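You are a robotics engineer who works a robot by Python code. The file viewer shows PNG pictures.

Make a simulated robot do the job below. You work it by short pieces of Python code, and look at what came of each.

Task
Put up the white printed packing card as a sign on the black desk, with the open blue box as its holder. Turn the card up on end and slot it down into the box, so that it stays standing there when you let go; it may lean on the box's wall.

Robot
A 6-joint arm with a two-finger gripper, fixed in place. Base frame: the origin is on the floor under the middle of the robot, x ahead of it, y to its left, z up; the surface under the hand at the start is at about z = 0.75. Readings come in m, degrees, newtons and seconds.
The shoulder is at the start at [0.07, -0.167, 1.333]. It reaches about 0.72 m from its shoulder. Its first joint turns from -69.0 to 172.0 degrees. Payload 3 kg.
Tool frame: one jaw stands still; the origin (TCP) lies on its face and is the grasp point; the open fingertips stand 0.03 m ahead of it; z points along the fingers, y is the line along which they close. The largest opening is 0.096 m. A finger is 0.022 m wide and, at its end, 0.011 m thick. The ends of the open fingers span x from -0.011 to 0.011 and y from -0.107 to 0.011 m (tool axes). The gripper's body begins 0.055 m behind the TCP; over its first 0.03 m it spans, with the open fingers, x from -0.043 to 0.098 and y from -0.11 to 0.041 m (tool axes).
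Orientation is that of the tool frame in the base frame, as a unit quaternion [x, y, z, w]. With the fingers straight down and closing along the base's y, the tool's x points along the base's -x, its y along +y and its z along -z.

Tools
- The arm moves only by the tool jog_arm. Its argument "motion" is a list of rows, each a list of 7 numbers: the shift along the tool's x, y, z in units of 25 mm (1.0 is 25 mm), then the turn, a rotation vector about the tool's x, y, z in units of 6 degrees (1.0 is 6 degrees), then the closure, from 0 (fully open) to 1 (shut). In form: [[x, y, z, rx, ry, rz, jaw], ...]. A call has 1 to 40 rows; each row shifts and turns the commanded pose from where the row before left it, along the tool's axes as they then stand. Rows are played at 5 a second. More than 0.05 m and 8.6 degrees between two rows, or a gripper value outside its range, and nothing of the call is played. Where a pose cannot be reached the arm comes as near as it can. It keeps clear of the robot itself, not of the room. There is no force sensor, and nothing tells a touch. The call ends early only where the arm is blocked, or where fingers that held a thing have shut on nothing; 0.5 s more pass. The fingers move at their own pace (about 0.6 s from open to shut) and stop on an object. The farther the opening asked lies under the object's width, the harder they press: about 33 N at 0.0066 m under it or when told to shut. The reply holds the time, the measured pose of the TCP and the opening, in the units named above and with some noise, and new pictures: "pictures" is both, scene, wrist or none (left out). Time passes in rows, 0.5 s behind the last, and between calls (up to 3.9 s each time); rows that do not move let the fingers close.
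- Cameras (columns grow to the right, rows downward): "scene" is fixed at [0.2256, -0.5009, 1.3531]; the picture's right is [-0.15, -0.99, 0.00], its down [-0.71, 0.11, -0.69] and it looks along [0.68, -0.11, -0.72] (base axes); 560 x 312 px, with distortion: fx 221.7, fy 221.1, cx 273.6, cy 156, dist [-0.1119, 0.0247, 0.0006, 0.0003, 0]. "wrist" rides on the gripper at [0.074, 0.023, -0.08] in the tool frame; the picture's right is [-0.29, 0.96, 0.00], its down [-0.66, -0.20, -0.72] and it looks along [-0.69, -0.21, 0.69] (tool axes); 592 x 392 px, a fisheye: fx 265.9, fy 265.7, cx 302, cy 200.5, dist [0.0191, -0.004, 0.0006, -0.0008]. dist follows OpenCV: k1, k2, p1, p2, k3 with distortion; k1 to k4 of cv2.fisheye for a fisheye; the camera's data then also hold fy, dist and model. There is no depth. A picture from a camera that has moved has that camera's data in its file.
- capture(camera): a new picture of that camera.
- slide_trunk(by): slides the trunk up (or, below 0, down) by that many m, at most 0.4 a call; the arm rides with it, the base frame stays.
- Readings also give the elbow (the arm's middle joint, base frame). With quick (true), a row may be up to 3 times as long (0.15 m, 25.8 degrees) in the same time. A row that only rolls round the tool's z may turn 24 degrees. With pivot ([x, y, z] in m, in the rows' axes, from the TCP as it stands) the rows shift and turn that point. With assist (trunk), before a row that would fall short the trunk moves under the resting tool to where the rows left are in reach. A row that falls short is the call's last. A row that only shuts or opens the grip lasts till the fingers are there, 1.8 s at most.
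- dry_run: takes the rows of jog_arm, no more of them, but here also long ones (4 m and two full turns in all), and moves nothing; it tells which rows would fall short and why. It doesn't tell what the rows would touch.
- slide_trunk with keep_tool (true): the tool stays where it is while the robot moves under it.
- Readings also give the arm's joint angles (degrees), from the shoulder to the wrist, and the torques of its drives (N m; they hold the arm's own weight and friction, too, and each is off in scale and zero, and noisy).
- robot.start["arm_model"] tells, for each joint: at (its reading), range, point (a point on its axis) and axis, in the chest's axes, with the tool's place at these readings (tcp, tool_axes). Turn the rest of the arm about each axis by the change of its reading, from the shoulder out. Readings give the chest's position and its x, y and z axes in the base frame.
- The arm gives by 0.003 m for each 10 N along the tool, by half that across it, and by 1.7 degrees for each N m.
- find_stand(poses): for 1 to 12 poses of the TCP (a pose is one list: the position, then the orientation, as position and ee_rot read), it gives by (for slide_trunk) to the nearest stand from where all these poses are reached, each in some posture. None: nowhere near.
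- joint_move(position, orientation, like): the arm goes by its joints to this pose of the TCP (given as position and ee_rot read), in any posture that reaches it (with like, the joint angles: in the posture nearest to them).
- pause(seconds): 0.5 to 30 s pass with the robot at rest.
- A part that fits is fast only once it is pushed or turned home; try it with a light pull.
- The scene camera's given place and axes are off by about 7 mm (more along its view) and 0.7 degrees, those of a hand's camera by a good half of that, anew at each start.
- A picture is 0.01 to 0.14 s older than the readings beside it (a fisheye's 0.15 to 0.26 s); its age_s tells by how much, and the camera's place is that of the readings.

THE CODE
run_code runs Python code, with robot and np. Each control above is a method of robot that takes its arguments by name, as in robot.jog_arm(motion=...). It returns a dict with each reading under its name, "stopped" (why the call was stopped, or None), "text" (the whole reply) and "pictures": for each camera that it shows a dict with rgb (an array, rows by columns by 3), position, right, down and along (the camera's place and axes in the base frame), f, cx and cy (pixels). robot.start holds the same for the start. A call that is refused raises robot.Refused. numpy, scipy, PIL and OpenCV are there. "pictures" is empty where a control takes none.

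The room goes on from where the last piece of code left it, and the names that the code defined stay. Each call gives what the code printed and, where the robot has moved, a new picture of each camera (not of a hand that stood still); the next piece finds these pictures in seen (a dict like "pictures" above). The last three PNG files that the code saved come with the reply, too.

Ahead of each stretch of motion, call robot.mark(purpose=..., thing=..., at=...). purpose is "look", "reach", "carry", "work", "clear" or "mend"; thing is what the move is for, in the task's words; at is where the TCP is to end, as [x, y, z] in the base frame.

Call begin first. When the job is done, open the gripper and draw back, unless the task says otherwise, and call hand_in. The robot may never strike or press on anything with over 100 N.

Request:
begin()

```text
The code runs in /workdir/runs/start0.
time_s: 0.0
position: [0.4893, -0.1693, 1.0272]
ee_rot: [0.0, 1.0, 0.001, -0.001]
opening: 0.0959
joint angles: [34.2, -9.6, 0.0, 80.2, -8.7, -114.4, 1.8]
joint torques: [10.91, -1.4, 0.22, 5.29, -0.94, -0.07, 0.07]
elbow: [0.2406, -0.1223, 1.1355]
trunk travel left (down, up): [-0.911, 0.029]
chest position: [0.001, -0.0025, 1.3333]
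chest axes: [[1.0, -0.0002, -0.001], [0.0002, 1.0, 0.0012], [0.001, -0.0012, 1.0]]
at 0 s; pictures: scene, wrist
```

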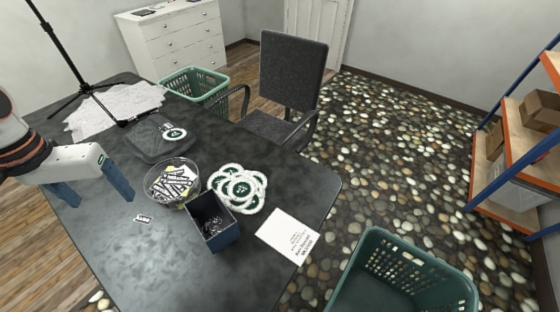

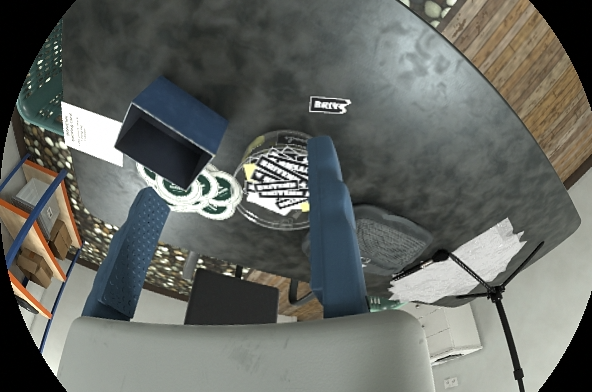

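```python
import cv2, json
from PIL import Image
S=robot.start
print(S.keys())
for k,v in S.items():
    if k!='pictures': print(k,v)
for c,p in S['pictures'].items():
    print(c,{k:(v if k!='rgb' else v.shape) for k,v in p.items()})
def crop(p,box,s,name):
    im=Image.fromarray(p['rgb']).crop(box); im=im.resize((im.width*s,im.height*s),Image.BICUBIC); im.save(name)
crop(S['pictures']['scene'],(170,150,360,290),6,'a.png')
crop(S['pictures']['wrist'],(40,50,260,230),5,'b.png')
```

```text
dict_keys(['stopped', 'text', 'time_s', 'position', 'ee_rot', 'opening', 'joint angles', 'joint torques', 'elbow', 'trunk travel left (down, up)', 'chest position', 'chest axes', 'pictures', 'arm_model'])
stopped None
text time_s: 0.0
position: [0.4893, -0.1693, 1.0272]
ee_rot: [0.0, 1.0, 0.001, -0.001]
opening: 0.0959
joint angles: [34.2, -9.6, 0.0, 80.2, -8.7, -114.4, 1.8]
joint torques: [10.91, -1.4, 0.22, 5.29, -0.94, -0.07, 0.07]
elbow: [0.2406, -0.1223, 1.1355]
trunk travel left (down, up): [-0.911, 0.029]
chest position: [0.001, -0.0025, 1.3333]
chest axes: [[1.0, -0.0002, -0.001], [0.0002, 1.0, 0.0012], [0.001, -0.0012, 1.0]]
time_s 0.0
position [0.4893, -0.1693, 1.0272]
ee_rot [0.0, 1.0, 0.001, -0.001]
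opening 0.0959
joint angles [34.2, -9.6, 0.0, 80.2, -8.7, -114.4, 1.8]
joint torques [10.91, -1.4, 0.22, 5.29, -0.94, -0.07, 0.07]
elbow [0.2406, -0.1223, 1.1355]
trunk travel left (down, up) [-0.911, 0.029]
chest position [0.001, -0.0025, 1.3333]
chest axes [[1.0, -0.0002, -0.001], [0.0002, 1.0, 0.0012], [0.001, -0.0012, 1.0]]
arm_model {'at': [34.15, -9.63, 0.0, 80.17, -8.75, -114.44, 1.81], 'range': [[-66.0, 170.0], [-23.0, 147.0], [0.0, 0.0], [2.0, 144.0], [-164.0, 164.0], [-115.0, 115.0], [-172.0, 172.0]], 'point': [[0.0687, -0.101, 0.0002], [0.0687, -0.1653, 0.0003], [0.1123, -0.1522, -0.064], [0.237, -0.1216, -0.1984], [0.3242, -0.1147, -0.1884], [0.4877, -0.1664, -0.1146], [0.4878, -0.1665, -0.1696]], 'axis': [[0.0, -1.0, 0.0012], [-0.827, -0.0007, -0.5622], [0.0, 0.0, 0.0], [0.094, -0.9861, -0.1371], [0.9095, 0.0291, 0.4148], [0.0314, -0.9995, 0.0013], [0.0012, -0.0012, -1.0]], 'slides': [False, False, False, False, False, False, False], 'tcp': [0.4879, -0.1667, -0.3046], 'tool_axes': [[-1.0, 0.0002, -0.0012], [0.0002, 1.0, -0.0012], [0.0012, -0.0012, -1.0]]}
scene {'position': array([ 0.2256, -0.5009,  1.3531]), 'right': array([-0.1544, -0.988 ,  0.    ]), 'down': array([-0.713 ,  0.1114, -0.6923]), 'along': array([ 0.684 , -0.1069, -0.7216]), 'f': 221.7, 'cx': 273.6, 'cy': 156.0, 'fy': 221.1, 'dist': array([-0.1119,  0.0247,  0.0006,  0.0003,  0.    ]), 'model': 'radial', 'age_s': 0.103, 'rgb': (312, 560, 3)}
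wrist {'position': array([ 0.4142, -0.1468,  1.1064]), 'right': array([2.942e-01, 9.557e-01, 8.000e-04]), 'down': array([ 0.6603, -0.2039,  0.7227]), 'along': array([ 0.6909, -0.2122, -0.6912]), 'f': 265.9, 'cx': 302.0, 'cy': 200.5, 'fy': 265.7, 'dist': array([ 0.0191, -0.004 ,  0.0006, -0.0008]), 'model': 'fisheye', 'age_s': 0.213, 'rgb': (392, 592, 3)}
at 0 s; pictures: a.png, b.png
```

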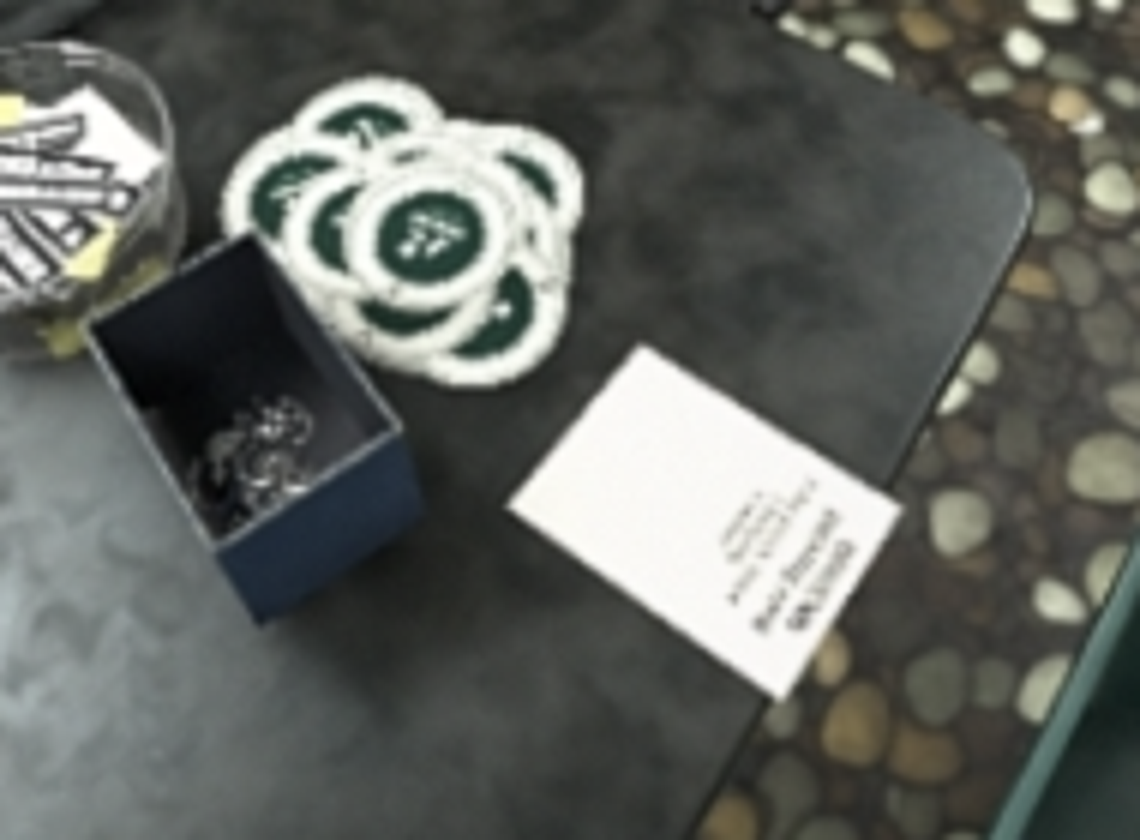

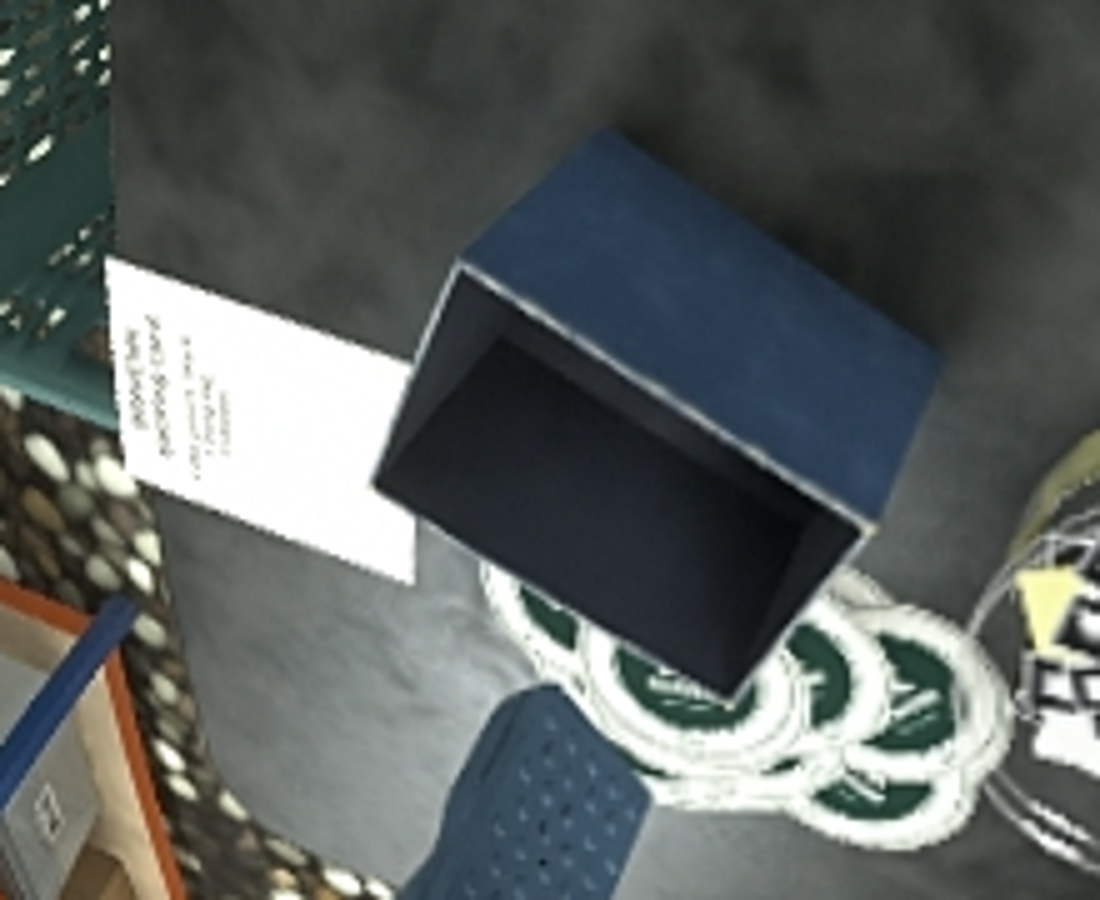

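```python
from scipy.spatial.transform import Rotation as Rot
np.set_printoptions(precision=4,suppress=True)
def K(p): return np.array([[p['f'],0,p['cx']],[0,p['fy'],p['cy']],[0,0,1.]])
def Rc(p): return np.array([p['right'],p['down'],p['along']]).T
def ray(p,uv):
    a=np.array(uv,float).reshape(1,1,2)
    if p['model']=='fisheye': n=cv2.fisheye.undistortPoints(a,K(p),np.array(p['dist'],float))
    else: n=cv2.undistortPointsIter(a,K(p),np.array(p['dist'],float),None,None,(3,100,1e-9))
    d=Rc(p)@np.array([*n.ravel(),1]); return d/np.linalg.norm(d)
def proj(p,X):
    X=np.array(X,float).reshape(-1,3); c=(X-p['position'])@Rc(p)
    if p['model']=='fisheye':
        r=np.hypot(c[:,0],c[:,1]); th=np.arctan2(r,c[:,2]); k=p['dist']
        td=th*(1+k[0]*th**2+k[1]*th**4+k[2]*th**6+k[3]*th**8)
        return np.c_[p['f']*td*c[:,0]/r+p['cx'],p['fy']*td*c[:,1]/r+p['cy']]
    return cv2.projectPoints(c,np.zeros(3),np.zeros(3),K(p),np.array(p['dist'],float))[0].reshape(-1,2)
def onz(p,uv,z):
    d=ray(p,uv); return p['position']+d*(z-p['position'][2])/d[2]
def tri(obs):
    A=np.zeros((3,3));b=np.zeros(3)
    for p,uv in obs:
        d=ray(p,uv);M=np.eye(3)-np.outer(d,d);A+=M;b+=M@p['position']
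    X=np.linalg.solve(A,b)
    return X,[float(np.linalg.norm(np.cross(X-p['position'],ray(p,uv)))) for p,uv in obs]
def un(uv,box,s): return (box[0]+(uv[0]+.5)/s-.5, box[1]+(uv[1]+.5)/s-.5)
sc=S['pictures']['scene'];wr=S['pictures']['wrist']
us=lambda u,v:un((u,v),(170,150),6); uw=lambda u,v:un((u,v),(40,50),5)
pairs={'card near out':((781,701),(105,256)),'card far out':((903,509),(129,476)),'card far in':((641,343),(414,585)),
'box near right top':((217,551),(461,262)),'box far right top':((402,427),(374,485)),'box far left top':((252,229),(733,706)),'box near left top':((84,326),(874,528)),'box near right bot':((260,626),(608,127))}
for k,(a,b) in pairs.items():
    print(k,tri([(sc,us(*a)),(wr,uw(*b))]), onz(sc,us(*a),.75),onz(wr,uw(*b),.75))
print('card near in',onz(sc,us(505,508),.75))
print('box far right bot',onz(sc,us(425,512),.75),'near left bot',onz(wr,uw(944,358),.75))
for e in [(690,838),(765,705),(893,482),(1025,240)]: print('edge',onz(sc,us(*e),.75))
for e in [(110,5),(113,250),(150,500),(205,750)]: print('edge w',onz(wr,uw(*e),.75))
```

```text
card near out (array([ 0.3916, -0.5952,  0.7522]), [0.0006396342565321082, 0.0006396342565319773]) [ 0.3929 -0.5958  0.75  ] [ 0.3909 -0.5976  0.75  ]
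card far out (array([ 0.4688, -0.6729,  0.7504]), [0.0008344124468577475, 0.0008344124468577377]) [ 0.4698 -0.6732  0.75  ] [ 0.4681 -0.6728  0.75  ]
card far in (array([ 0.5742, -0.5642,  0.754 ]), [0.0027571750052074644, 0.002757175005207668]) [ 0.5797 -0.5651  0.75  ] [ 0.573  -0.5669  0.75  ]
box near right top (array([ 0.4571, -0.3731,  0.84  ]), [5.5882784621601826e-05, 5.5882784621582676e-05]) [ 0.4978 -0.3507  0.75  ] [ 0.4715 -0.4496  0.75  ]
box far right top (array([ 0.5007, -0.449 ,  0.839 ]), [0.001393515171780347, 0.0013935151717803754]) [ 0.5501 -0.4403  0.75  ] [ 0.5276 -0.5484  0.75  ]
box far left top (array([ 0.6097, -0.3842,  0.8438]), [0.0020587327079249255, 0.002058732707924745]) [ 0.6835 -0.3624  0.75  ] [ 0.6761 -0.4674  0.75  ]
box near left top (array([ 0.5675, -0.3095,  0.8432]), [0.0016149221075760698, 0.0016149221075761125]) [ 0.6322 -0.2744  0.75  ] [ 0.6192 -0.3662  0.75  ]
box near right bot (array([ 0.4571, -0.3721,  0.754 ]), [0.0007484737960056733, 0.000748473796005601]) [ 0.4594 -0.3714  0.75  ] [ 0.4569 -0.3743  0.75  ]
card near in [ 0.5004 -0.4867  0.75  ]
box far right bot [ 0.5039 -0.4489  0.75  ] near left bot [ 0.5681 -0.3125  0.75  ]
edge [ 0.345  -0.5467  0.75  ]
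edge [ 0.3924 -0.5886  0.75  ]
edge [ 0.484  -0.6724  0.75  ]
edge [ 0.6097 -0.7859  0.75  ]
edge w [ 0.322  -0.5234  0.75  ]
edge w [ 0.3914 -0.5916  0.75  ]
edge w [ 0.4823 -0.6716  0.75  ]
edge w [ 0.6041 -0.7839  0.75  ]
at 0 s; pictures: none, as the robot has not moved
```

```python
def ortho(p,z,xr,yr,res):
    xs=np.arange(xr[1],xr[0],-res); ys=np.arange(yr[1],yr[0],-res)
    X,Y=np.meshgrid(xs,ys,indexing='ij'); P=np.c_[X.ravel(),Y.ravel(),np.full(X.size,z)]
    uv=proj(p,P).astype(np.float32).reshape(*X.shape,2)
    return cv2.remap(p['rgb'],uv[...,0],uv[...,1],cv2.INTER_CUBIC)
def grid(im,xr,yr,res,st):
    im=im.copy()
    for x in np.arange(np.ceil(xr[0]/st)*st,xr[1],st):
        r=int(round((xr[1]-x)/res)); cv2.line(im,(0,r),(im.shape[1],r),(255,200,0),1); cv2.putText(im,'%.2f'%x,(2,r-2),0,.4,(255,0,0))
    for y in np.arange(np.ceil(yr[0]/st)*st,yr[1],st):
        c=int(round((yr[1]-y)/res)); cv2.line(im,(c,0),(c,im.shape[0]),(255,200,0),1); cv2.putText(im,'%.2f'%y,(c+2,12),0,.4,(255,0,0))
    return im
xr=(-.1,1.1);yr=(-1.0,.3)
Image.fromarray(np.hstack([grid(ortho(p,.75,xr,yr,.002),xr,yr,.002,.1) for p in (sc,wr)])).save('a.png')
crop(sc,(0,70,160,230),6,'b.png')
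crop(wr,(0,0,592,392),2,'c.png')
```

```text
at 0 s; pictures: a.png, b.png, c.png
```

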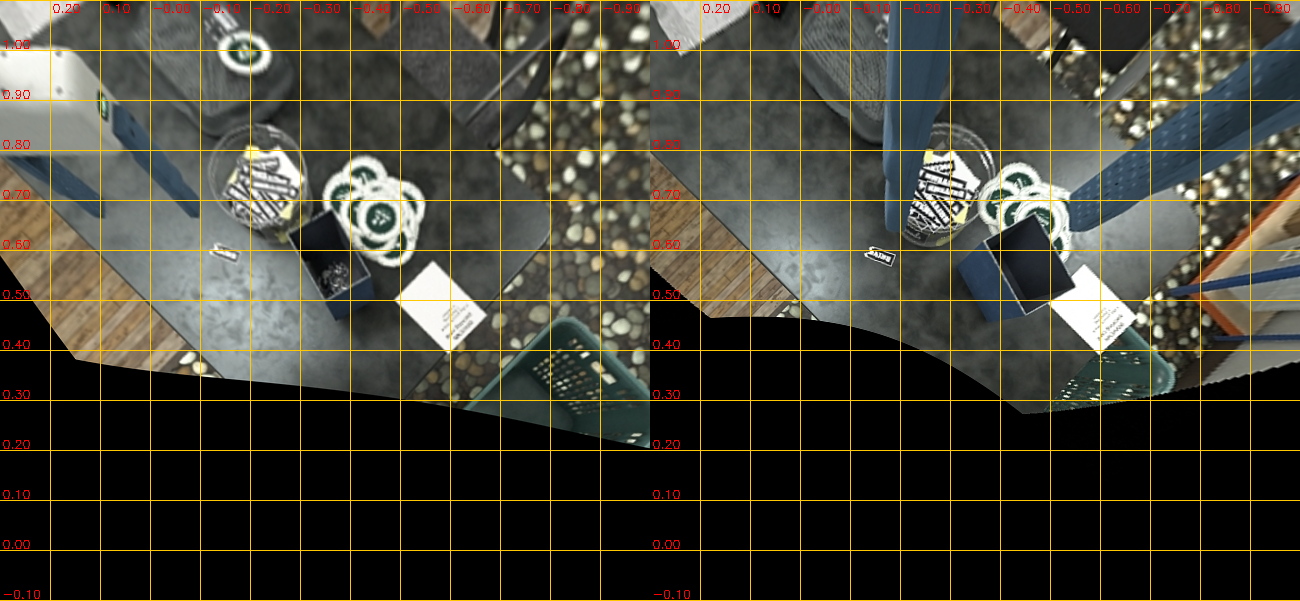

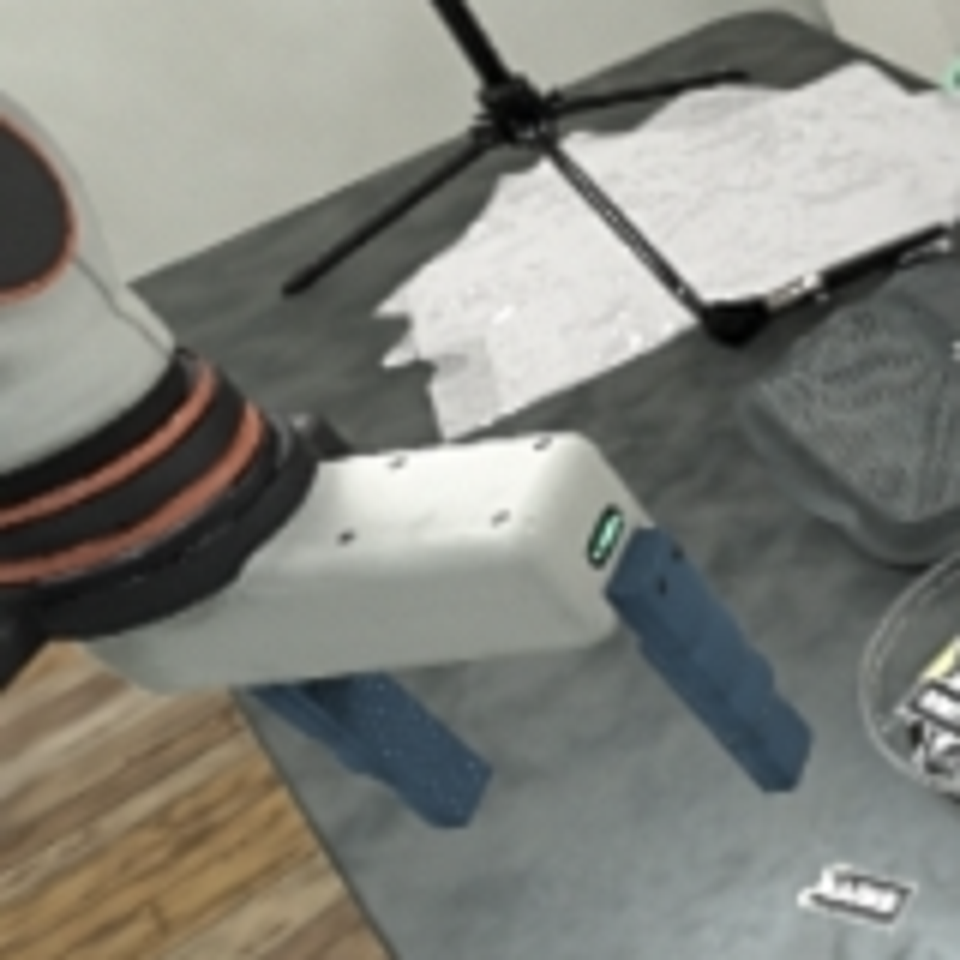

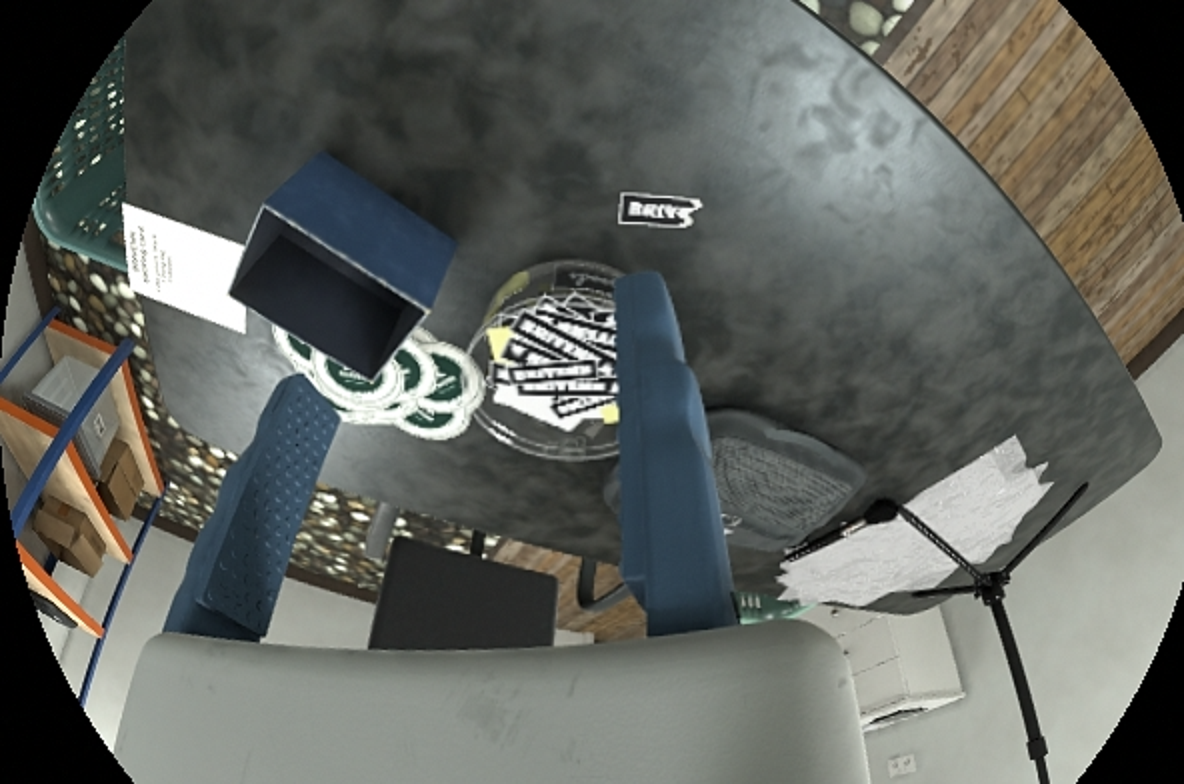

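```python
from scipy.optimize import least_squares
AM=S['arm_model']; q0=np.array(AM['at']); PT=np.array(AM['point']); AX=np.array(AM['axis']); RG=np.array(AM['range'])
idx=[0,1,3,4,5,6]
def fk(q,cz):
    R=np.eye(3);t=np.zeros(3);pts=[]
    for i in range(7):
        pts.append(R@PT[i]+t)
        if i==2: continue
        Ri=Rot.from_rotvec(AX[i]/np.linalg.norm(AX[i])*np.radians(q[i]-q0[i])).as_matrix()
        t=t+R@(PT[i]-Ri@PT[i]); R=R@Ri
    c=np.array([0.001,-0.0025,cz])
    return c+R@np.array(AM['tcp'])+t, R@np.array(AM['tool_axes']).T, np.array(pts)+c
def ik(p,R,cz,qi):
    def f(x):
        q=np.zeros(7);q[idx]=x;a,B,_=fk(q,cz)
        return np.r_[a-p,0.2*Rot.from_matrix(B@R.T).as_rotvec()]
    lo,hi=RG[idx,0],RG[idx,1]
    r=least_squares(f,np.clip(np.array(qi)[idx],lo+.01,hi-.01),bounds=(lo,hi),max_nfev=60)
    q=np.zeros(7);q[idx]=r.x;return q,np.linalg.norm(r.fun)
rng=np.random.default_rng(0)
def ikall(p,R,cz,n=10):
    out=[]
    for k in range(n):
        qi=q0 if k==0 else rng.uniform(RG[:,0],RG[:,1])
        q,e=ik(p,R,cz,qi)
        if e<1e-3 and not any(np.abs(q-o).max()<3 for o in out): out.append(q)
    return out
def Rzy(z,y):
    z=np.array(z,float);z/=np.linalg.norm(z);y=np.array(y,float);y-=z*(y@z);y/=np.linalg.norm(y);return np.c_[np.cross(y,z),y,z]
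def az(a): return np.array([np.cos(np.radians(a)),np.sin(np.radians(a)),0])
Z=np.array([0,0,1.])
print(fk(q0,1.3333))
for a in (-15,0,15,30):
  for cz in (0.9,1.0,1.08):
    for s in (-1,):
        p=np.array([0.365,-0.645,0.752]);R=Rzy(az(a),s*Z)
        for q in ikall(p,R,cz,6): print(a,cz,s,q.round(0),'elbow',fk(q,cz)[2][3].round(2),'wrist',fk(q,cz)[2][5].round(2))
```

```text
(array([ 0.4889, -0.1692,  1.0287]), array([[-1.    ,  0.0002,  0.0012],
       [ 0.0002,  1.    , -0.0012],
       [-0.0012, -0.0012, -1.    ]]), array([[ 0.0697, -0.1035,  1.3335],
       [ 0.0697, -0.1678,  1.3336],
       [ 0.1133, -0.1547,  1.2693],
       [ 0.238 , -0.1241,  1.1349],
       [ 0.3252, -0.1172,  1.1449],
       [ 0.4887, -0.1689,  1.2187],
       [ 0.4888, -0.169 ,  1.1637]]))
-15 1.0 -1 [ -20.   71.    0.   38. -148.  -48.  143.] elbow [ 0.07 -0.42  0.91] wrist [ 0.18 -0.6   0.75]
-15 1.0 -1 [-28.  64.   0.  60.  53.  41. -66.] elbow [ 0.04 -0.4   0.89] wrist [ 0.18 -0.6   0.75]
0 0.9 -1 [ -42.   90.    0.   32. -134.  -67.  157.] elbow [ 0.09 -0.43  0.88] wrist [ 0.17 -0.64  0.75]
at 0 s; pictures: none, as the robot has not moved
```

```python
E0=np.array([0.392,-0.590,0]); tE=az(-42); oE=az(-132)
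cA=np.array([0.3925,-0.596,.752]); cu=az(45); cw=az(-45); CW,CL=0.109,0.153
def dragR(phi,psi,yaw=0):
    R=Rzy(-Z,oE)
    R=Rot.from_rotvec(-R[:,0]*np.radians(phi)*(1)).as_matrix()@R if False else R@Rot.from_euler('x',phi,degrees=True).as_matrix()
    R=R@Rot.from_euler('y',psi,degrees=True).as_matrix()
    return Rot.from_euler('z',yaw,degrees=True).as_matrix()@R
tipM=np.array([-0.009,-0.096,0.028])
con=cA+cw*CW/2+cu*0.07
for phi,psi,yaw in [(15,40,0),(15,40,10),(20,35,10),(20,45,10),(20,35,-10),(25,30,-15),(25,40,-15),(20,45,-10)]:
    R=dragR(phi,psi,yaw); p=con-R@tipM
    for cz in (1.02,1.1):
        q,e=ik(p,R,cz,[10,50,0,50,-50,-60,140]); print(phi,psi,yaw,cz,'y',R[:,1].round(2),'z',R[:,2].round(2),p.round(3),q.round(0),round(e,4))
print()
d=np.array([-0.062,0.002,0])
for a in (-15,-5,5):
    p=cA+d+cw*.03+cu*.012;R=Rzy(az(a),-Z)
    for cz in (0.98,1.02,1.06):
        q,e=ik(p,R,cz,[-20,60,0,50,-140,-50,140]); print('grasp',a,cz,q.round(0),round(e,4),fk(q,cz)[2][3].round(2))
    al=np.radians(45-a); R=Rzy(-Z*np.cos(al)+az(30)*np.sin(al),az(-60))
    for z in (1.01,0.9):
        p=np.array([0.534,-0.379,z])-az(30)*0.025
        q,e=ik(p,R,1.02,[10,30,0,90,-50,-70,140]); print('  place',a,z,q.round(0),round(e,4),fk(q,1.02)[2][3].round(2))
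```

```text
15 40 0 1.02 y [-0.65 -0.72 -0.26] z [ 0.61 -0.28 -0.74] [ 0.406 -0.652  0.753] [ 35.  61.   0.  35.  67. -55. 172.] 0.0295
15 40 0 1.1 y [-0.65 -0.72 -0.26] z [ 0.61 -0.28 -0.74] [ 0.406 -0.652  0.753] [ 26.  55.   0.  34.  70. -42. 172.] 0.009
15 40 10 1.02 y [-0.51 -0.82 -0.26] z [ 0.65 -0.17 -0.74] [ 0.418 -0.664  0.753] [ 26.  64.   0.  44.  75. -53. 170.] 0.0
15 40 10 1.1 y [-0.51 -0.82 -0.26] z [ 0.65 -0.17 -0.74] [ 0.418 -0.664  0.753] [ 36.  55.   0.  24.  73. -45. 153.] 0.0136
20 35 10 1.02 y [-0.5  -0.8  -0.34] z [ 0.63 -0.07 -0.77] [ 0.42  -0.665  0.746] [ 47.  59.   0.  24.  67. -61. 159.] 0.0107
20 35 10 1.1 y [-0.5  -0.8  -0.34] z [ 0.63 -0.07 -0.77] [ 0.42  -0.665  0.746] [ 36.  55.   0.  24.  74. -49. 156.] 0.0299
20 45 10 1.02 y [-0.5  -0.8  -0.34] z [ 0.73 -0.17 -0.66] [ 0.417 -0.662  0.744] [ 16.  66.   0.  46.  90. -45. 168.] 0.0
20 45 10 1.1 y [-0.5  -0.8  -0.34] z [ 0.73 -0.17 -0.66] [ 0.417 -0.662  0.744] [ 32.  56.   0.  24.  86. -41. 148.] 0.0149
20 35 -10 1.02 y [-0.74 -0.58 -0.34] z [ 0.57 -0.28 -0.77] [ 0.397 -0.64   0.746] [ 68.  56.   0.   2.  46. -53. 168.] 0.0322
20 35 -10 1.1 y [-0.74 -0.58 -0.34] z [ 0.57 -0.28 -0.77] [ 0.397 -0.64   0.746] [ 54.  52.   0.   2.  61. -41. 163.] 0.0111
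25 30 -15 1.02 y [-0.76 -0.49 -0.42] z [ 0.58 -0.22 -0.78] [ 0.394 -0.634  0.737] [ 66.  57.   0.   2.  50. -56. 172.] 0.0281
25 30 -15 1.1 y [-0.76 -0.49 -0.42] z [ 0.58 -0.22 -0.78] [ 0.394 -0.634  0.737] [ 53.  52.   0.   2.  64. -44. 167.] 0.0066
25 40 -15 1.02 y [-0.76 -0.49 -0.42] z [ 0.62 -0.36 -0.69] [ 0.392 -0.629  0.736] [ 63.  56.   0.   2.  57. -48. 168.] 0.0514
25 40 -15 1.1 y [-0.76 -0.49 -0.42] z [ 0.62 -0.36 -0.69] [ 0.392 -0.629  0.736] [ 49.  51.   0.   2.  74. -35. 160.] 0.026
20 45 -10 1.02 y [-0.74 -0.58 -0.34] z [ 0.63 -0.41 -0.66] [ 0.394 -0.636  0.744] [ 64.  56.   0.   2.  57. -45. 161.] 0.0541
20 45 -10 1.1 y [-0.74 -0.58 -0.34] z [ 0.63 -0.41 -0.66] [ 0.394 -0.636  0.744] [ 29.  52.   0.  27.  75. -33. 172.] 0.0367

grasp -15 0.98 [-65.  90.   0.  54. -92. -62. 123.] 0.0037 [ 0.08 -0.43  0.96]
grasp -15 1.02 [ -33.   71.    0.   49. -130.  -48.  129.] 0.0 [ 0.05 -0.42  0.94]
grasp -15 1.06 [ -16.   62.    0.   38. -152.  -49.  136.] 0.0 [ 0.06 -0.4   0.93]
  place -15 1.01 [ 34.  74.   0.  95.  99. -69. 160.] 0.0 [ 0.13 -0.42  0.98]
  place -15 0.9 [  5.  85.   0.  97. 116. -42. 144.] 0.0 [ 0.1  -0.43  1.  ]
grasp -5 0.98 [ -40.   80.    0.   46. -130.  -58.  140.] 0.0 [ 0.06 -0.43  0.93]
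grasp -5 1.02 [ -18.   68.    0.   37. -157.  -57.  146.] 0.0 [ 0.07 -0.41  0.92]
grasp -5 1.06 [ -12.   63.    0.   33. -164.  -57.  145.] 0.012 [ 0.07 -0.4   0.94]
  place -5 1.01 [ 49.  59.   0.  91.  82. -93. 162.] 0.0 [ 0.19 -0.39  0.95]
  place -5 0.9 [ 20.  70.   0.  97.  92. -66. 157.] 0.0 [ 0.13 -0.41  0.95]
grasp 5 0.98 [ -17.   74.    0.   34. -164.  -67.  155.] 0.0023 [ 0.07 -0.42  0.9 ]
grasp 5 1.02 [ -17.   70.    0.   35. -164.  -64.  151.] 0.0173 [ 0.07 -0.41  0.93]
grasp 5 1.06 [ -17.   66.    0.   36. -164.  -60.  147.] 0.0339 [ 0.06 -0.41  0.95]
  place 5 1.01 [  61.   47.    0.   85.   66. -112.  160.] 0.0 [ 0.24 -0.36  0.96]
  place 5 0.9 [ 34.  57.   0.  93.  76. -89. 159.] 0.0 [ 0.17 -0.39  0.92]
at 0 s; pictures: none, as the robot has not moved
```

```python
Rd=dragR(18,45,8); pd=con-Rd@tipM
CZ=1.02
qd,e=ik(pd,Rd,CZ,[16,66,0,46,-90,45,-12]);print(qd.round(1),e,pd,Rd)
pa=pd+Z*(1.3333-CZ)
for s in np.linspace(0,1,11):
    q=q0+(qd-q0)*s;p,R,pts=fk(q,1.3333)
    print(round(s,1),p.round(3),R[:,2].round(2),'elbow',pts[3].round(2),'wrist',pts[5].round(2))
quat=lambda R:Rot.from_matrix(R).as_quat().tolist()
d=np.array([-0.075,0.014,0])
pg=cA+d+cw*.035+cu*.012;Rg=Rzy(az(-10),-Z)
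al=np.radians(55); Rp=Rzy(-Z*np.cos(al)+az(30)*np.sin(al),az(-60))
poses=[[*pd,*quat(Rd)],[*(pd+d),*quat(Rd)],[*pg,*quat(Rg)],[0.515,-0.39,1.01,*quat(Rp)],[0.515,-0.39,0.895,*quat(Rp)]]
print(robot.find_stand(poses=[[float(x) for x in p] for p in poses]))
print(ik(pg,Rg,CZ,[-20,66,0,46,50,45,-50]))
# averaged scene picture
def avg(cam,n=8):
    ps=[robot.capture(camera=cam)['pictures'][cam] for _ in range(n)]
    p=dict(ps[-1]);p['rgb']=np.mean([a['rgb'] for a in ps],0).round().astype(np.uint8)
    for k in ('position','right','down','along'): p[k]=np.mean([a[k] for a in ps],0)
    return p
sc0=avg('scene',4);wr0=avg('wrist',4)
im=(255*(sc0['rgb'][180:260,175:255]/255.)**.55).astype(np.uint8)
Image.fromarray(im).resize((960,960),Image.BICUBIC).save('a.png')
```

```text
[ 20.2  63.3   0.   20.9 -74.1  45.6 -43. ] 3.080924131585654e-10 [ 0.4138 -0.6599  0.7472] [[ 0.464  -0.5318  0.7084]
 [-0.5766 -0.7885 -0.2143]
 [ 0.6725 -0.309  -0.6725]]
0.0 [ 0.489 -0.169  1.029] [ 0. -0. -1.] elbow [ 0.24 -0.12  1.13] wrist [ 0.49 -0.17  1.22]
0.1 [ 0.517 -0.252  1.008] [ 0.14 -0.23 -0.96] elbow [ 0.23 -0.16  1.13] wrist [ 0.49 -0.21  1.19]
0.2 [ 0.536 -0.337  1.005] [ 0.27 -0.45 -0.85] elbow [ 0.23 -0.19  1.12] wrist [ 0.49 -0.25  1.17]
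0.3 [ 0.548 -0.416  1.016] [ 0.38 -0.62 -0.69] elbow [ 0.22 -0.22  1.13] wrist [ 0.48 -0.3   1.15]
0.4 [ 0.554 -0.482  1.036] [ 0.49 -0.71 -0.51] elbow [ 0.21 -0.26  1.13] wrist [ 0.46 -0.35  1.13]
0.5 [ 0.556 -0.533  1.057] [ 0.6  -0.72 -0.36] elbow [ 0.2  -0.29  1.14] wrist [ 0.44 -0.4   1.12]
0.6 [ 0.552 -0.571  1.072] [ 0.7  -0.66 -0.27] elbow [ 0.19 -0.32  1.15] wrist [ 0.42 -0.45  1.12]
0.7 [ 0.539 -0.599  1.077] [ 0.79 -0.55 -0.27] elbow [ 0.18 -0.34  1.17] wrist [ 0.39 -0.49  1.13]
0.8 [ 0.513 -0.622  1.073] [ 0.83 -0.43 -0.36] elbow [ 0.16 -0.37  1.19] wrist [ 0.36 -0.54  1.14]
0.9 [ 0.471 -0.643  1.065] [ 0.8  -0.32 -0.5 ] elbow [ 0.15 -0.39  1.21] wrist [ 0.32 -0.58  1.16]
1.0 [ 0.414 -0.66   1.061] [ 0.71 -0.21 -0.67] elbow [ 0.14 -0.4   1.23] wrist [ 0.28 -0.62  1.19]
{'stopped': None, 'text': 'by: None', 'by': None, 'pictures': {}}
(array([-43.3231,  68.6118,   0.    ,  72.403 ,  66.7502,  48.8361,
       -76.909 ]), np.float64(1.8531595921584814e-10))
at 0 s; pictures: scene, wrist, a.png
```

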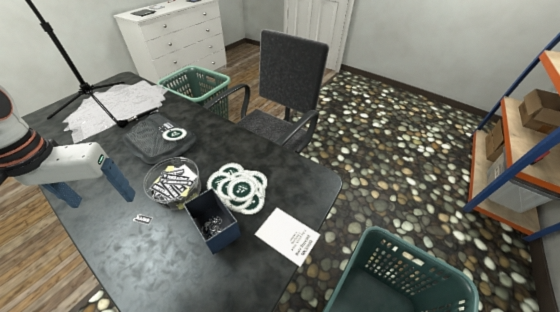

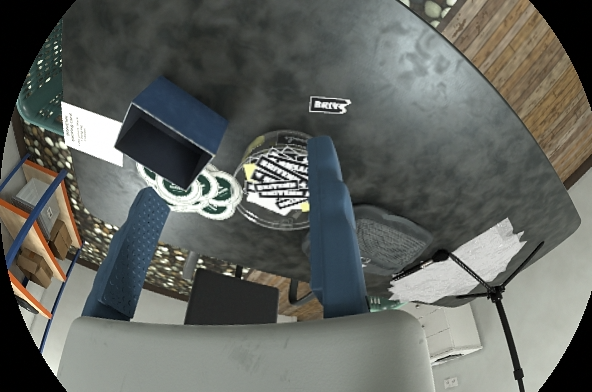

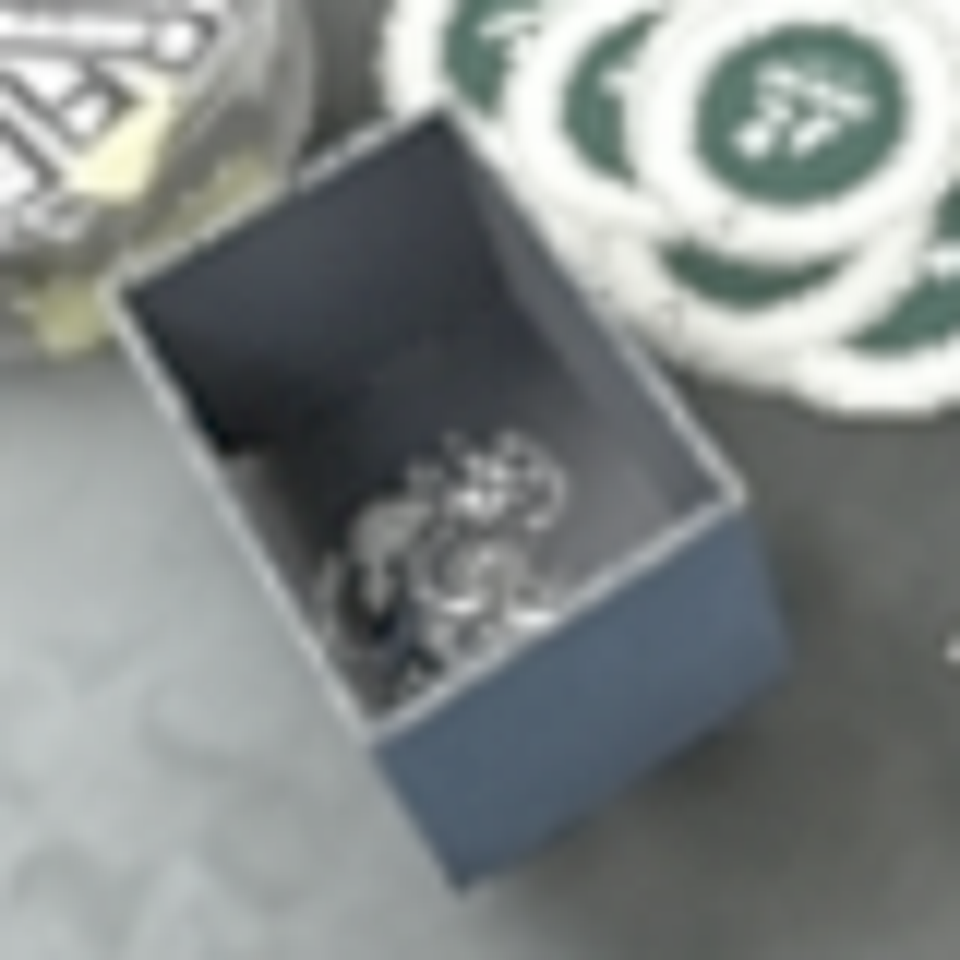

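```python
fl=lambda p:[float(x) for x in p]
for p in poses: print(np.round(p[:3],3),robot.find_stand(poses=[fl(p)])['text'])
print('grasp+place',robot.find_stand(poses=[fl(p) for p in poses[2:]])['text'])
for wv in (0.054,0.035):
  con=cA+cw*wv+cu*0.068
  for phi,psi,yaw in [(18,45,8),(15,50,10),(15,55,10),(15,45,18),(12,50,20),(15,60,15)]:
    R=dragR(phi,psi,yaw); p=con-R@tipM
    q,e=ik(p,R,CZ,[10,66,0,70,-90,45,-10]); print(wv,phi,psi,yaw,p.round(3),q.round(0),round(e,4),np.linalg.norm(fk(q,CZ)[2][5]-fk(q,CZ)[2][1]).round(3),robot.find_stand(poses=[fl([*p,*quat(R)])]+[fl(p) for p in poses[2:]])['text'])
```

```text
[ 0.414 -0.66   0.747] by: -0.4
[ 0.339 -0.646  0.747] by: None
[ 0.351 -0.598  0.752] by: -0.3
[ 0.515 -0.39   1.01 ] by: -0.2
[ 0.515 -0.39   0.895] by: -0.3
grasp+place by: -0.3
0.054 18 45 8 [ 0.412 -0.661  0.747] [ 20.  63.   0.  21. -74.  46. -43.] 0.0 0.519 by: None
0.054 15 50 10 [ 0.413 -0.662  0.751] [  9.  65.   0.  29. -63.  38. -46.] 0.0 0.511 by: None
0.054 15 55 10 [ 0.411 -0.66   0.75 ] [ -1.  65.   0.  37. -48.  29. -52.] 0.0 0.504 by: -0.3
0.054 15 45 18 [ 0.426 -0.672  0.752] [ 42.  62.   0.   2. -86.  52. -63.] 0.0153 0.527 by: None
0.054 12 50 20 [ 0.427 -0.672  0.756] [ 41.  61.   0.   2. -79.  50. -70.] 0.0094 0.527 by: None
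0.054 15 60 15 [ 0.417 -0.665  0.748] [  8.  60.   0.  28. -43.  34. -69.] 0.0 0.515 by: None
0.035 18 45 8 [ 0.399 -0.648  0.747] [ -3.  69.   0.  37. -57.  38. -37.] 0.0 0.502 by: -0.3
0.035 15 50 10 [ 0.399 -0.648  0.751] [-13.  71.   0.  44. -44.  28. -45.] 0.0 0.494 by: -0.3
0.035 15 55 10 [ 0.398 -0.647  0.75 ] [-25.  72.   0.  54. -18.  16. -63.] 0.0 0.487 by: -0.3
0.035 15 45 18 [ 0.413 -0.658  0.752] [ 41.  62.   0.   2. -84.  55. -64.] 0.0017 0.527 by: None
0.035 12 50 20 [ 0.414 -0.659  0.756] [ 23.  63.   0.  17. -68.  49. -63.] 0.0 0.522 by: None
0.035 15 60 15 [ 0.403 -0.651  0.748] [-13.  66.   0.  46. -22.  24. -72.] 0.0 0.499 by: -0.3
at 0 s; pictures: scene, wrist
```

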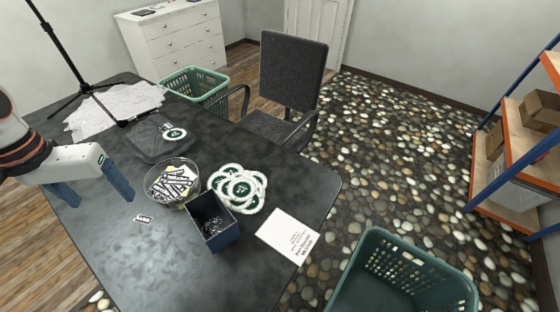

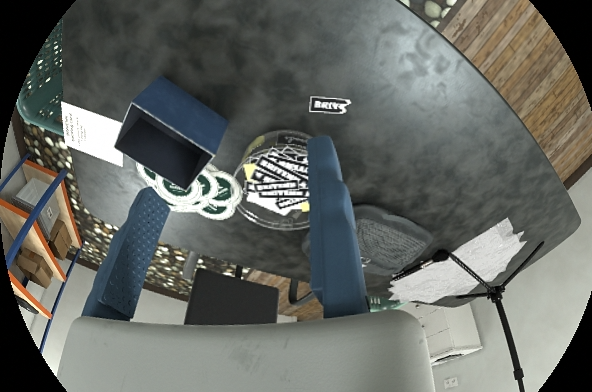

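```python
from scipy.spatial.transform import Slerp
def jac(q,cz):
    p,R,_=fk(q,cz);J=[]
    for i in idx:
        qq=q.copy();qq[i]+=0.01;a,B,_=fk(qq,cz)
        J.append(np.r_[a-p,0.2*Rot.from_matrix(B@R.T).as_rotvec()]/np.radians(0.01))
    return np.array(J).T
def interp(P1,P2,n):
    sl=Slerp([0,1],Rot.from_matrix([P1[1],P2[1]]))
    return [(P1[0]+(P2[0]-P1[0])*s,sl(s).as_matrix()) for s in np.linspace(0,1,n+1)[1:]]
def trace(path,q,cz,pr=1):
    out=[]
    for i,(p,R) in enumerate(path):
        q,e=ik(p,R,cz,q);J=jac(q,cz);sv=np.linalg.svd(J)[1][-1]*np.sign(np.linalg.det(J));out.append((q,e,sv))
        if pr and (i%pr==0 or i==len(path)-1): print(i,p.round(3),q.round(0),round(e,4),round(sv,3),'elb',fk(q,cz)[2][3].round(2))
    return out
for cz in (1.02,0.97):
  con=cA+cw*0.035+cu*0.068
  R=dragR(18,45,8);p=con-R@tipM
  print('cz',cz)
  for nm,P in (('drag0',(p,R)),('drag1',(p+d,R)),('grasp',(pg,Rg)),('high',(np.array([0.515,-0.39,1.01]),Rp)),('low',(np.array([0.515,-0.39,.895]),Rp))):
    for q in ikall(*P,cz,14):
        J=jac(q,cz);print(nm,q.round(0),round(np.linalg.svd(J)[1][-1]*np.sign(np.linalg.det(J)),3))
```

```text
cz 1.02
drag0 [ -3.  69.   0.  37. -57.  38. -37.] 0.024
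drag0 [-59.  96.   0.  62.  44.  19. -87.] -0.016
grasp [ -34.   72.    0.   47. -134.  -53.  133.] -0.031
grasp [-43.  69.   0.  72.  67.  49. -77.] 0.019
high [ 43.  65.   0.  93.  89. -83. 162.] -0.037
high [ 49.  61.   0.  65. -94.  86. -44.] 0.047
high [-14. 111.   0.  75. -17.  48. -67.] -0.043
low [ 14.  75.   0.  97. 100. -55. 153.] -0.027
low [-28. 103.   0.  81.  -8.  35. -85.] -0.032
low [ 22.  65.   0.  70. -78.  66. -54.] 0.041
cz 0.97
high [ 59.  56.   0.  88.  80. -97. 163.] -0.044
high [-13. 117.   0.  70. -12.  54. -66.] -0.049
low [ 24.  74.   0.  97.  97. -65. 157.] -0.028
low [-19. 105.   0.  79. -17.  41. -74.] -0.035
low [ 31.  65.   0.  69. -83.  74. -48.] 0.041
at 0 s; pictures: none, as the robot has not moved
```

```python
import time
AXn=AX/np.maximum(np.linalg.norm(AX,axis=1),1e-9)[:,None]
def sk(a): return np.array([[0,-a[2],a[1]],[a[2],0,-a[0]],[-a[1],a[0],0]])
SK=[sk(a) for a in AXn];SK2=[s@s for s in SK];I3=np.eye(3);TA=np.array(AM['tool_axes']).T;TC=np.array(AM['tcp'])
def fkj(q,cz):
    R=I3;t=np.zeros(3);P=[];A=[]
    for i in idx:
        P.append(R@PT[i]+t);A.append(R@AXn[i]);th=np.radians(q[i]-q0[i])
        Ri=I3+np.sin(th)*SK[i]+(1-np.cos(th))*SK2[i];t=t+R@(PT[i]-Ri@PT[i]);R=R@Ri
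    p=R@TC+t;P=np.array(P);A=np.array(A)
    return p+[0.001,-0.0025,cz],R@TA,np.r_[np.cross(A,p-P).T,0.2*A.T]
def ik2(p,R,cz,q,it=25):
    q=np.array(q,float)
    for k in range(it):
        a,B,J=fkj(q,cz);e=np.r_[p-a,0.2*cv2.Rodrigues(R@B.T)[0].ravel()]
        if np.linalg.norm(e)<1e-4:break
        dq=J.T@np.linalg.solve(J@J.T+1e-5*np.eye(6),e);m=np.abs(dq).max()
        if m>.25:dq*=.25/m
        q[idx]+=np.degrees(dq);q=np.clip(q,RG[:,0],RG[:,1])
    return q,np.linalg.norm(e),np.linalg.svd(J,compute_uv=False)[-1]*np.sign(np.linalg.det(J))
def trace(path,q,cz,pr=0):
    out=[]
    for i,(p,R) in enumerate(path):
        q,e,sv=ik2(p,R,cz,q);out.append((q,e,sv))
        if pr and (i%pr==0 or i==len(path)-1): print(i,p.round(3),q.round(0),round(e,4),round(sv,3),'elb',fk(q,cz)[2][3].round(2))
        if not pr and e>1e-3: return None
    return out
res=[];t0=time.time()
while time.time()-t0<40:
    cz=rng.uniform(1.02,1.16);phi=rng.uniform(12,30);psi=rng.uniform(30,55);yaw=rng.uniform(-15,20);s=rng.uniform(0.0,.09);a=rng.uniform(-18,5);wv=rng.uniform(.025,.054)
    R=dragR(phi,psi,yaw);p=cA+cw*wv+cu*0.068-R@tipM;dd=0.04*oE-s*tE
    q,e,sv=ik2(p,R,cz,[0,62,0,40,-55,35,-37])
    if e>1e-3 or sv<0.008: continue
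    G=(cA+dd+cw*.035+cu*.012,Rzy(az(a),-Z))
    o=trace(interp((p,R),(p+dd,R),3)+interp((p+dd,R),G,8),q,cz)
    if o is None: continue
    Q=np.array([q]+[x[0] for x in o]);m=min([sv]+[x[2] for x in o])
    res.append((m,cz,phi,psi,yaw,s,a,wv,np.abs(np.diff(Q,axis=0)).sum()))
res.sort(reverse=True);print(len(res));print(np.array(res[:20]).round(3))
```

```text
123
[[  0.017   1.054  28.663  30.394  -9.138   0.028 -15.931   0.045 227.379]
 [  0.017   1.061  22.774  54.351   7.782   0.042 -14.418   0.05  221.119]
 [  0.016   1.052  22.489  44.671   5.034   0.03  -17.54    0.045 204.15 ]
 [  0.016   1.051  16.466  35.8     0.678   0.023 -17.111   0.051 236.746]
 [  0.016   1.048  20.421  48.468  12.176   0.033 -15.579   0.033 204.341]
 [  0.016   1.039  27.932  34.3    -0.156   0.022 -17.269   0.033 238.852]
 [  0.016   1.054  17.484  48.247   8.857   0.036 -12.991   0.049 207.375]
 [  0.015   1.062  26.966  37.204  -5.506   0.044 -11.369   0.05  271.726]
 [  0.015   1.082  28.357  37.486 -10.126   0.044 -17.377   0.049 279.623]
 [  0.015   1.053  29.414  44.75    0.338   0.024 -15.884   0.044 140.437]
 [  0.015   1.025  29.216  46.516   4.625   0.029 -12.564   0.046 183.549]
 [  0.015   1.025  23.669  44.06    5.924   0.017 -13.719   0.035 148.139]
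 [  0.015   1.05   20.699  35.164   1.008   0.024 -14.427   0.025 203.486]
 [  0.015   1.024  18.129  30.432  -2.911   0.02  -10.535   0.048 222.312]
 [  0.015   1.021  15.253  45.36    8.262   0.015 -13.665   0.04  162.238]
 [  0.015   1.067  13.392  37.822   6.764   0.044 -14.975   0.042 286.181]
 [  0.015   1.062  16.82   37.693   1.532   0.024 -17.288   0.031 219.866]
 [  0.014   1.039  21.768  49.388   4.967   0.023 -12.326   0.044 193.583]
 [  0.014   1.029  18.157  41.419   5.328   0.004 -16.238   0.032 155.045]
 [  0.014   1.038  15.678  53.02   14.424   0.019 -15.327   0.033 167.038]]
at 0 s; pictures: none, as the robot has not moved
```

```python
CZ=1.045
Rd=dragR(22,42,3);con=cA+cw*0.045+cu*0.068;pd=con-Rd@tipM
qd,e,sv=ik2(pd+Z*.03,Rd,CZ,[0,62,0,40,-55,35,-37]);print(pd,qd,e,sv)
def show(r):
    for k in ('stopped','time_s','position','ee_rot','opening','joint angles','joint torques','elbow','chest position'): print(k,r.get(k),end=' | ')
    print()
robot.mark(purpose='reach',thing='white printed packing card',at=fl(pd))
r=robot.joint_move(position=fl(pd+Z*(.03+1.3333-CZ)),orientation=quat(Rd),like=fl(qd));show(r)
```

```text
[ 0.4007 -0.6491  0.7409] [  2.7141  67.7407   0.      33.5672 -63.4603  41.3478 -30.2135] 1.336147356617901e-06 0.025255646687181426
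stopped None | time_s 3.5 | position [0.4018, -0.6517, 1.0583] | ee_rot [0.841, -0.37, 0.391, -0.049] | opening 0.0959 | joint angles [2.5, 68.1, 0.0, 34.0, -63.6, 41.1, -29.8] | joint torques [4.96, 13.07, 0.1, 1.89, 1.2, -0.25, 0.23] | elbow [0.1032, -0.4086, 1.2361] | chest position [0.0006, -0.0036, 1.3331] |
at 4 s; pictures: scene, wrist
```

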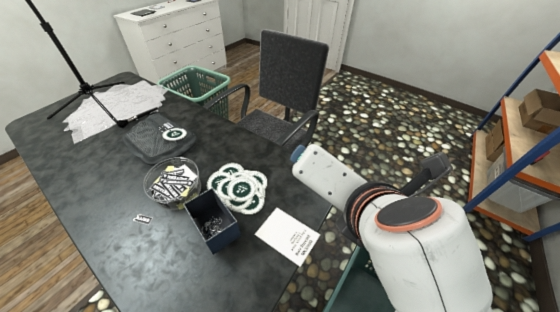

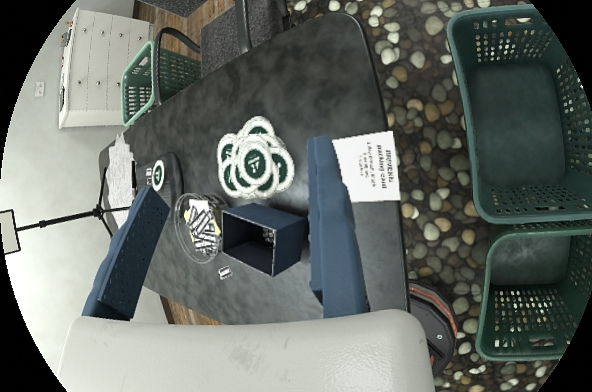

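```python
wr1=seen['wrist'];sc1=seen['scene']
print('basket',tri([(sc,(374,227)),(wr1,(451,19))]))
crop(wr1,(205,115,415,290),6,'a.png')
print(proj(wr1,[cA,cA+cw*CW]))
```

```text
basket (array([ 0.54  , -0.9502,  0.5522]), [0.0013928168454306195, 0.00139281684543062])
[[396.0965 195.3953]
 [387.4738 123.6719]]
at 4 s; pictures: a.png
```

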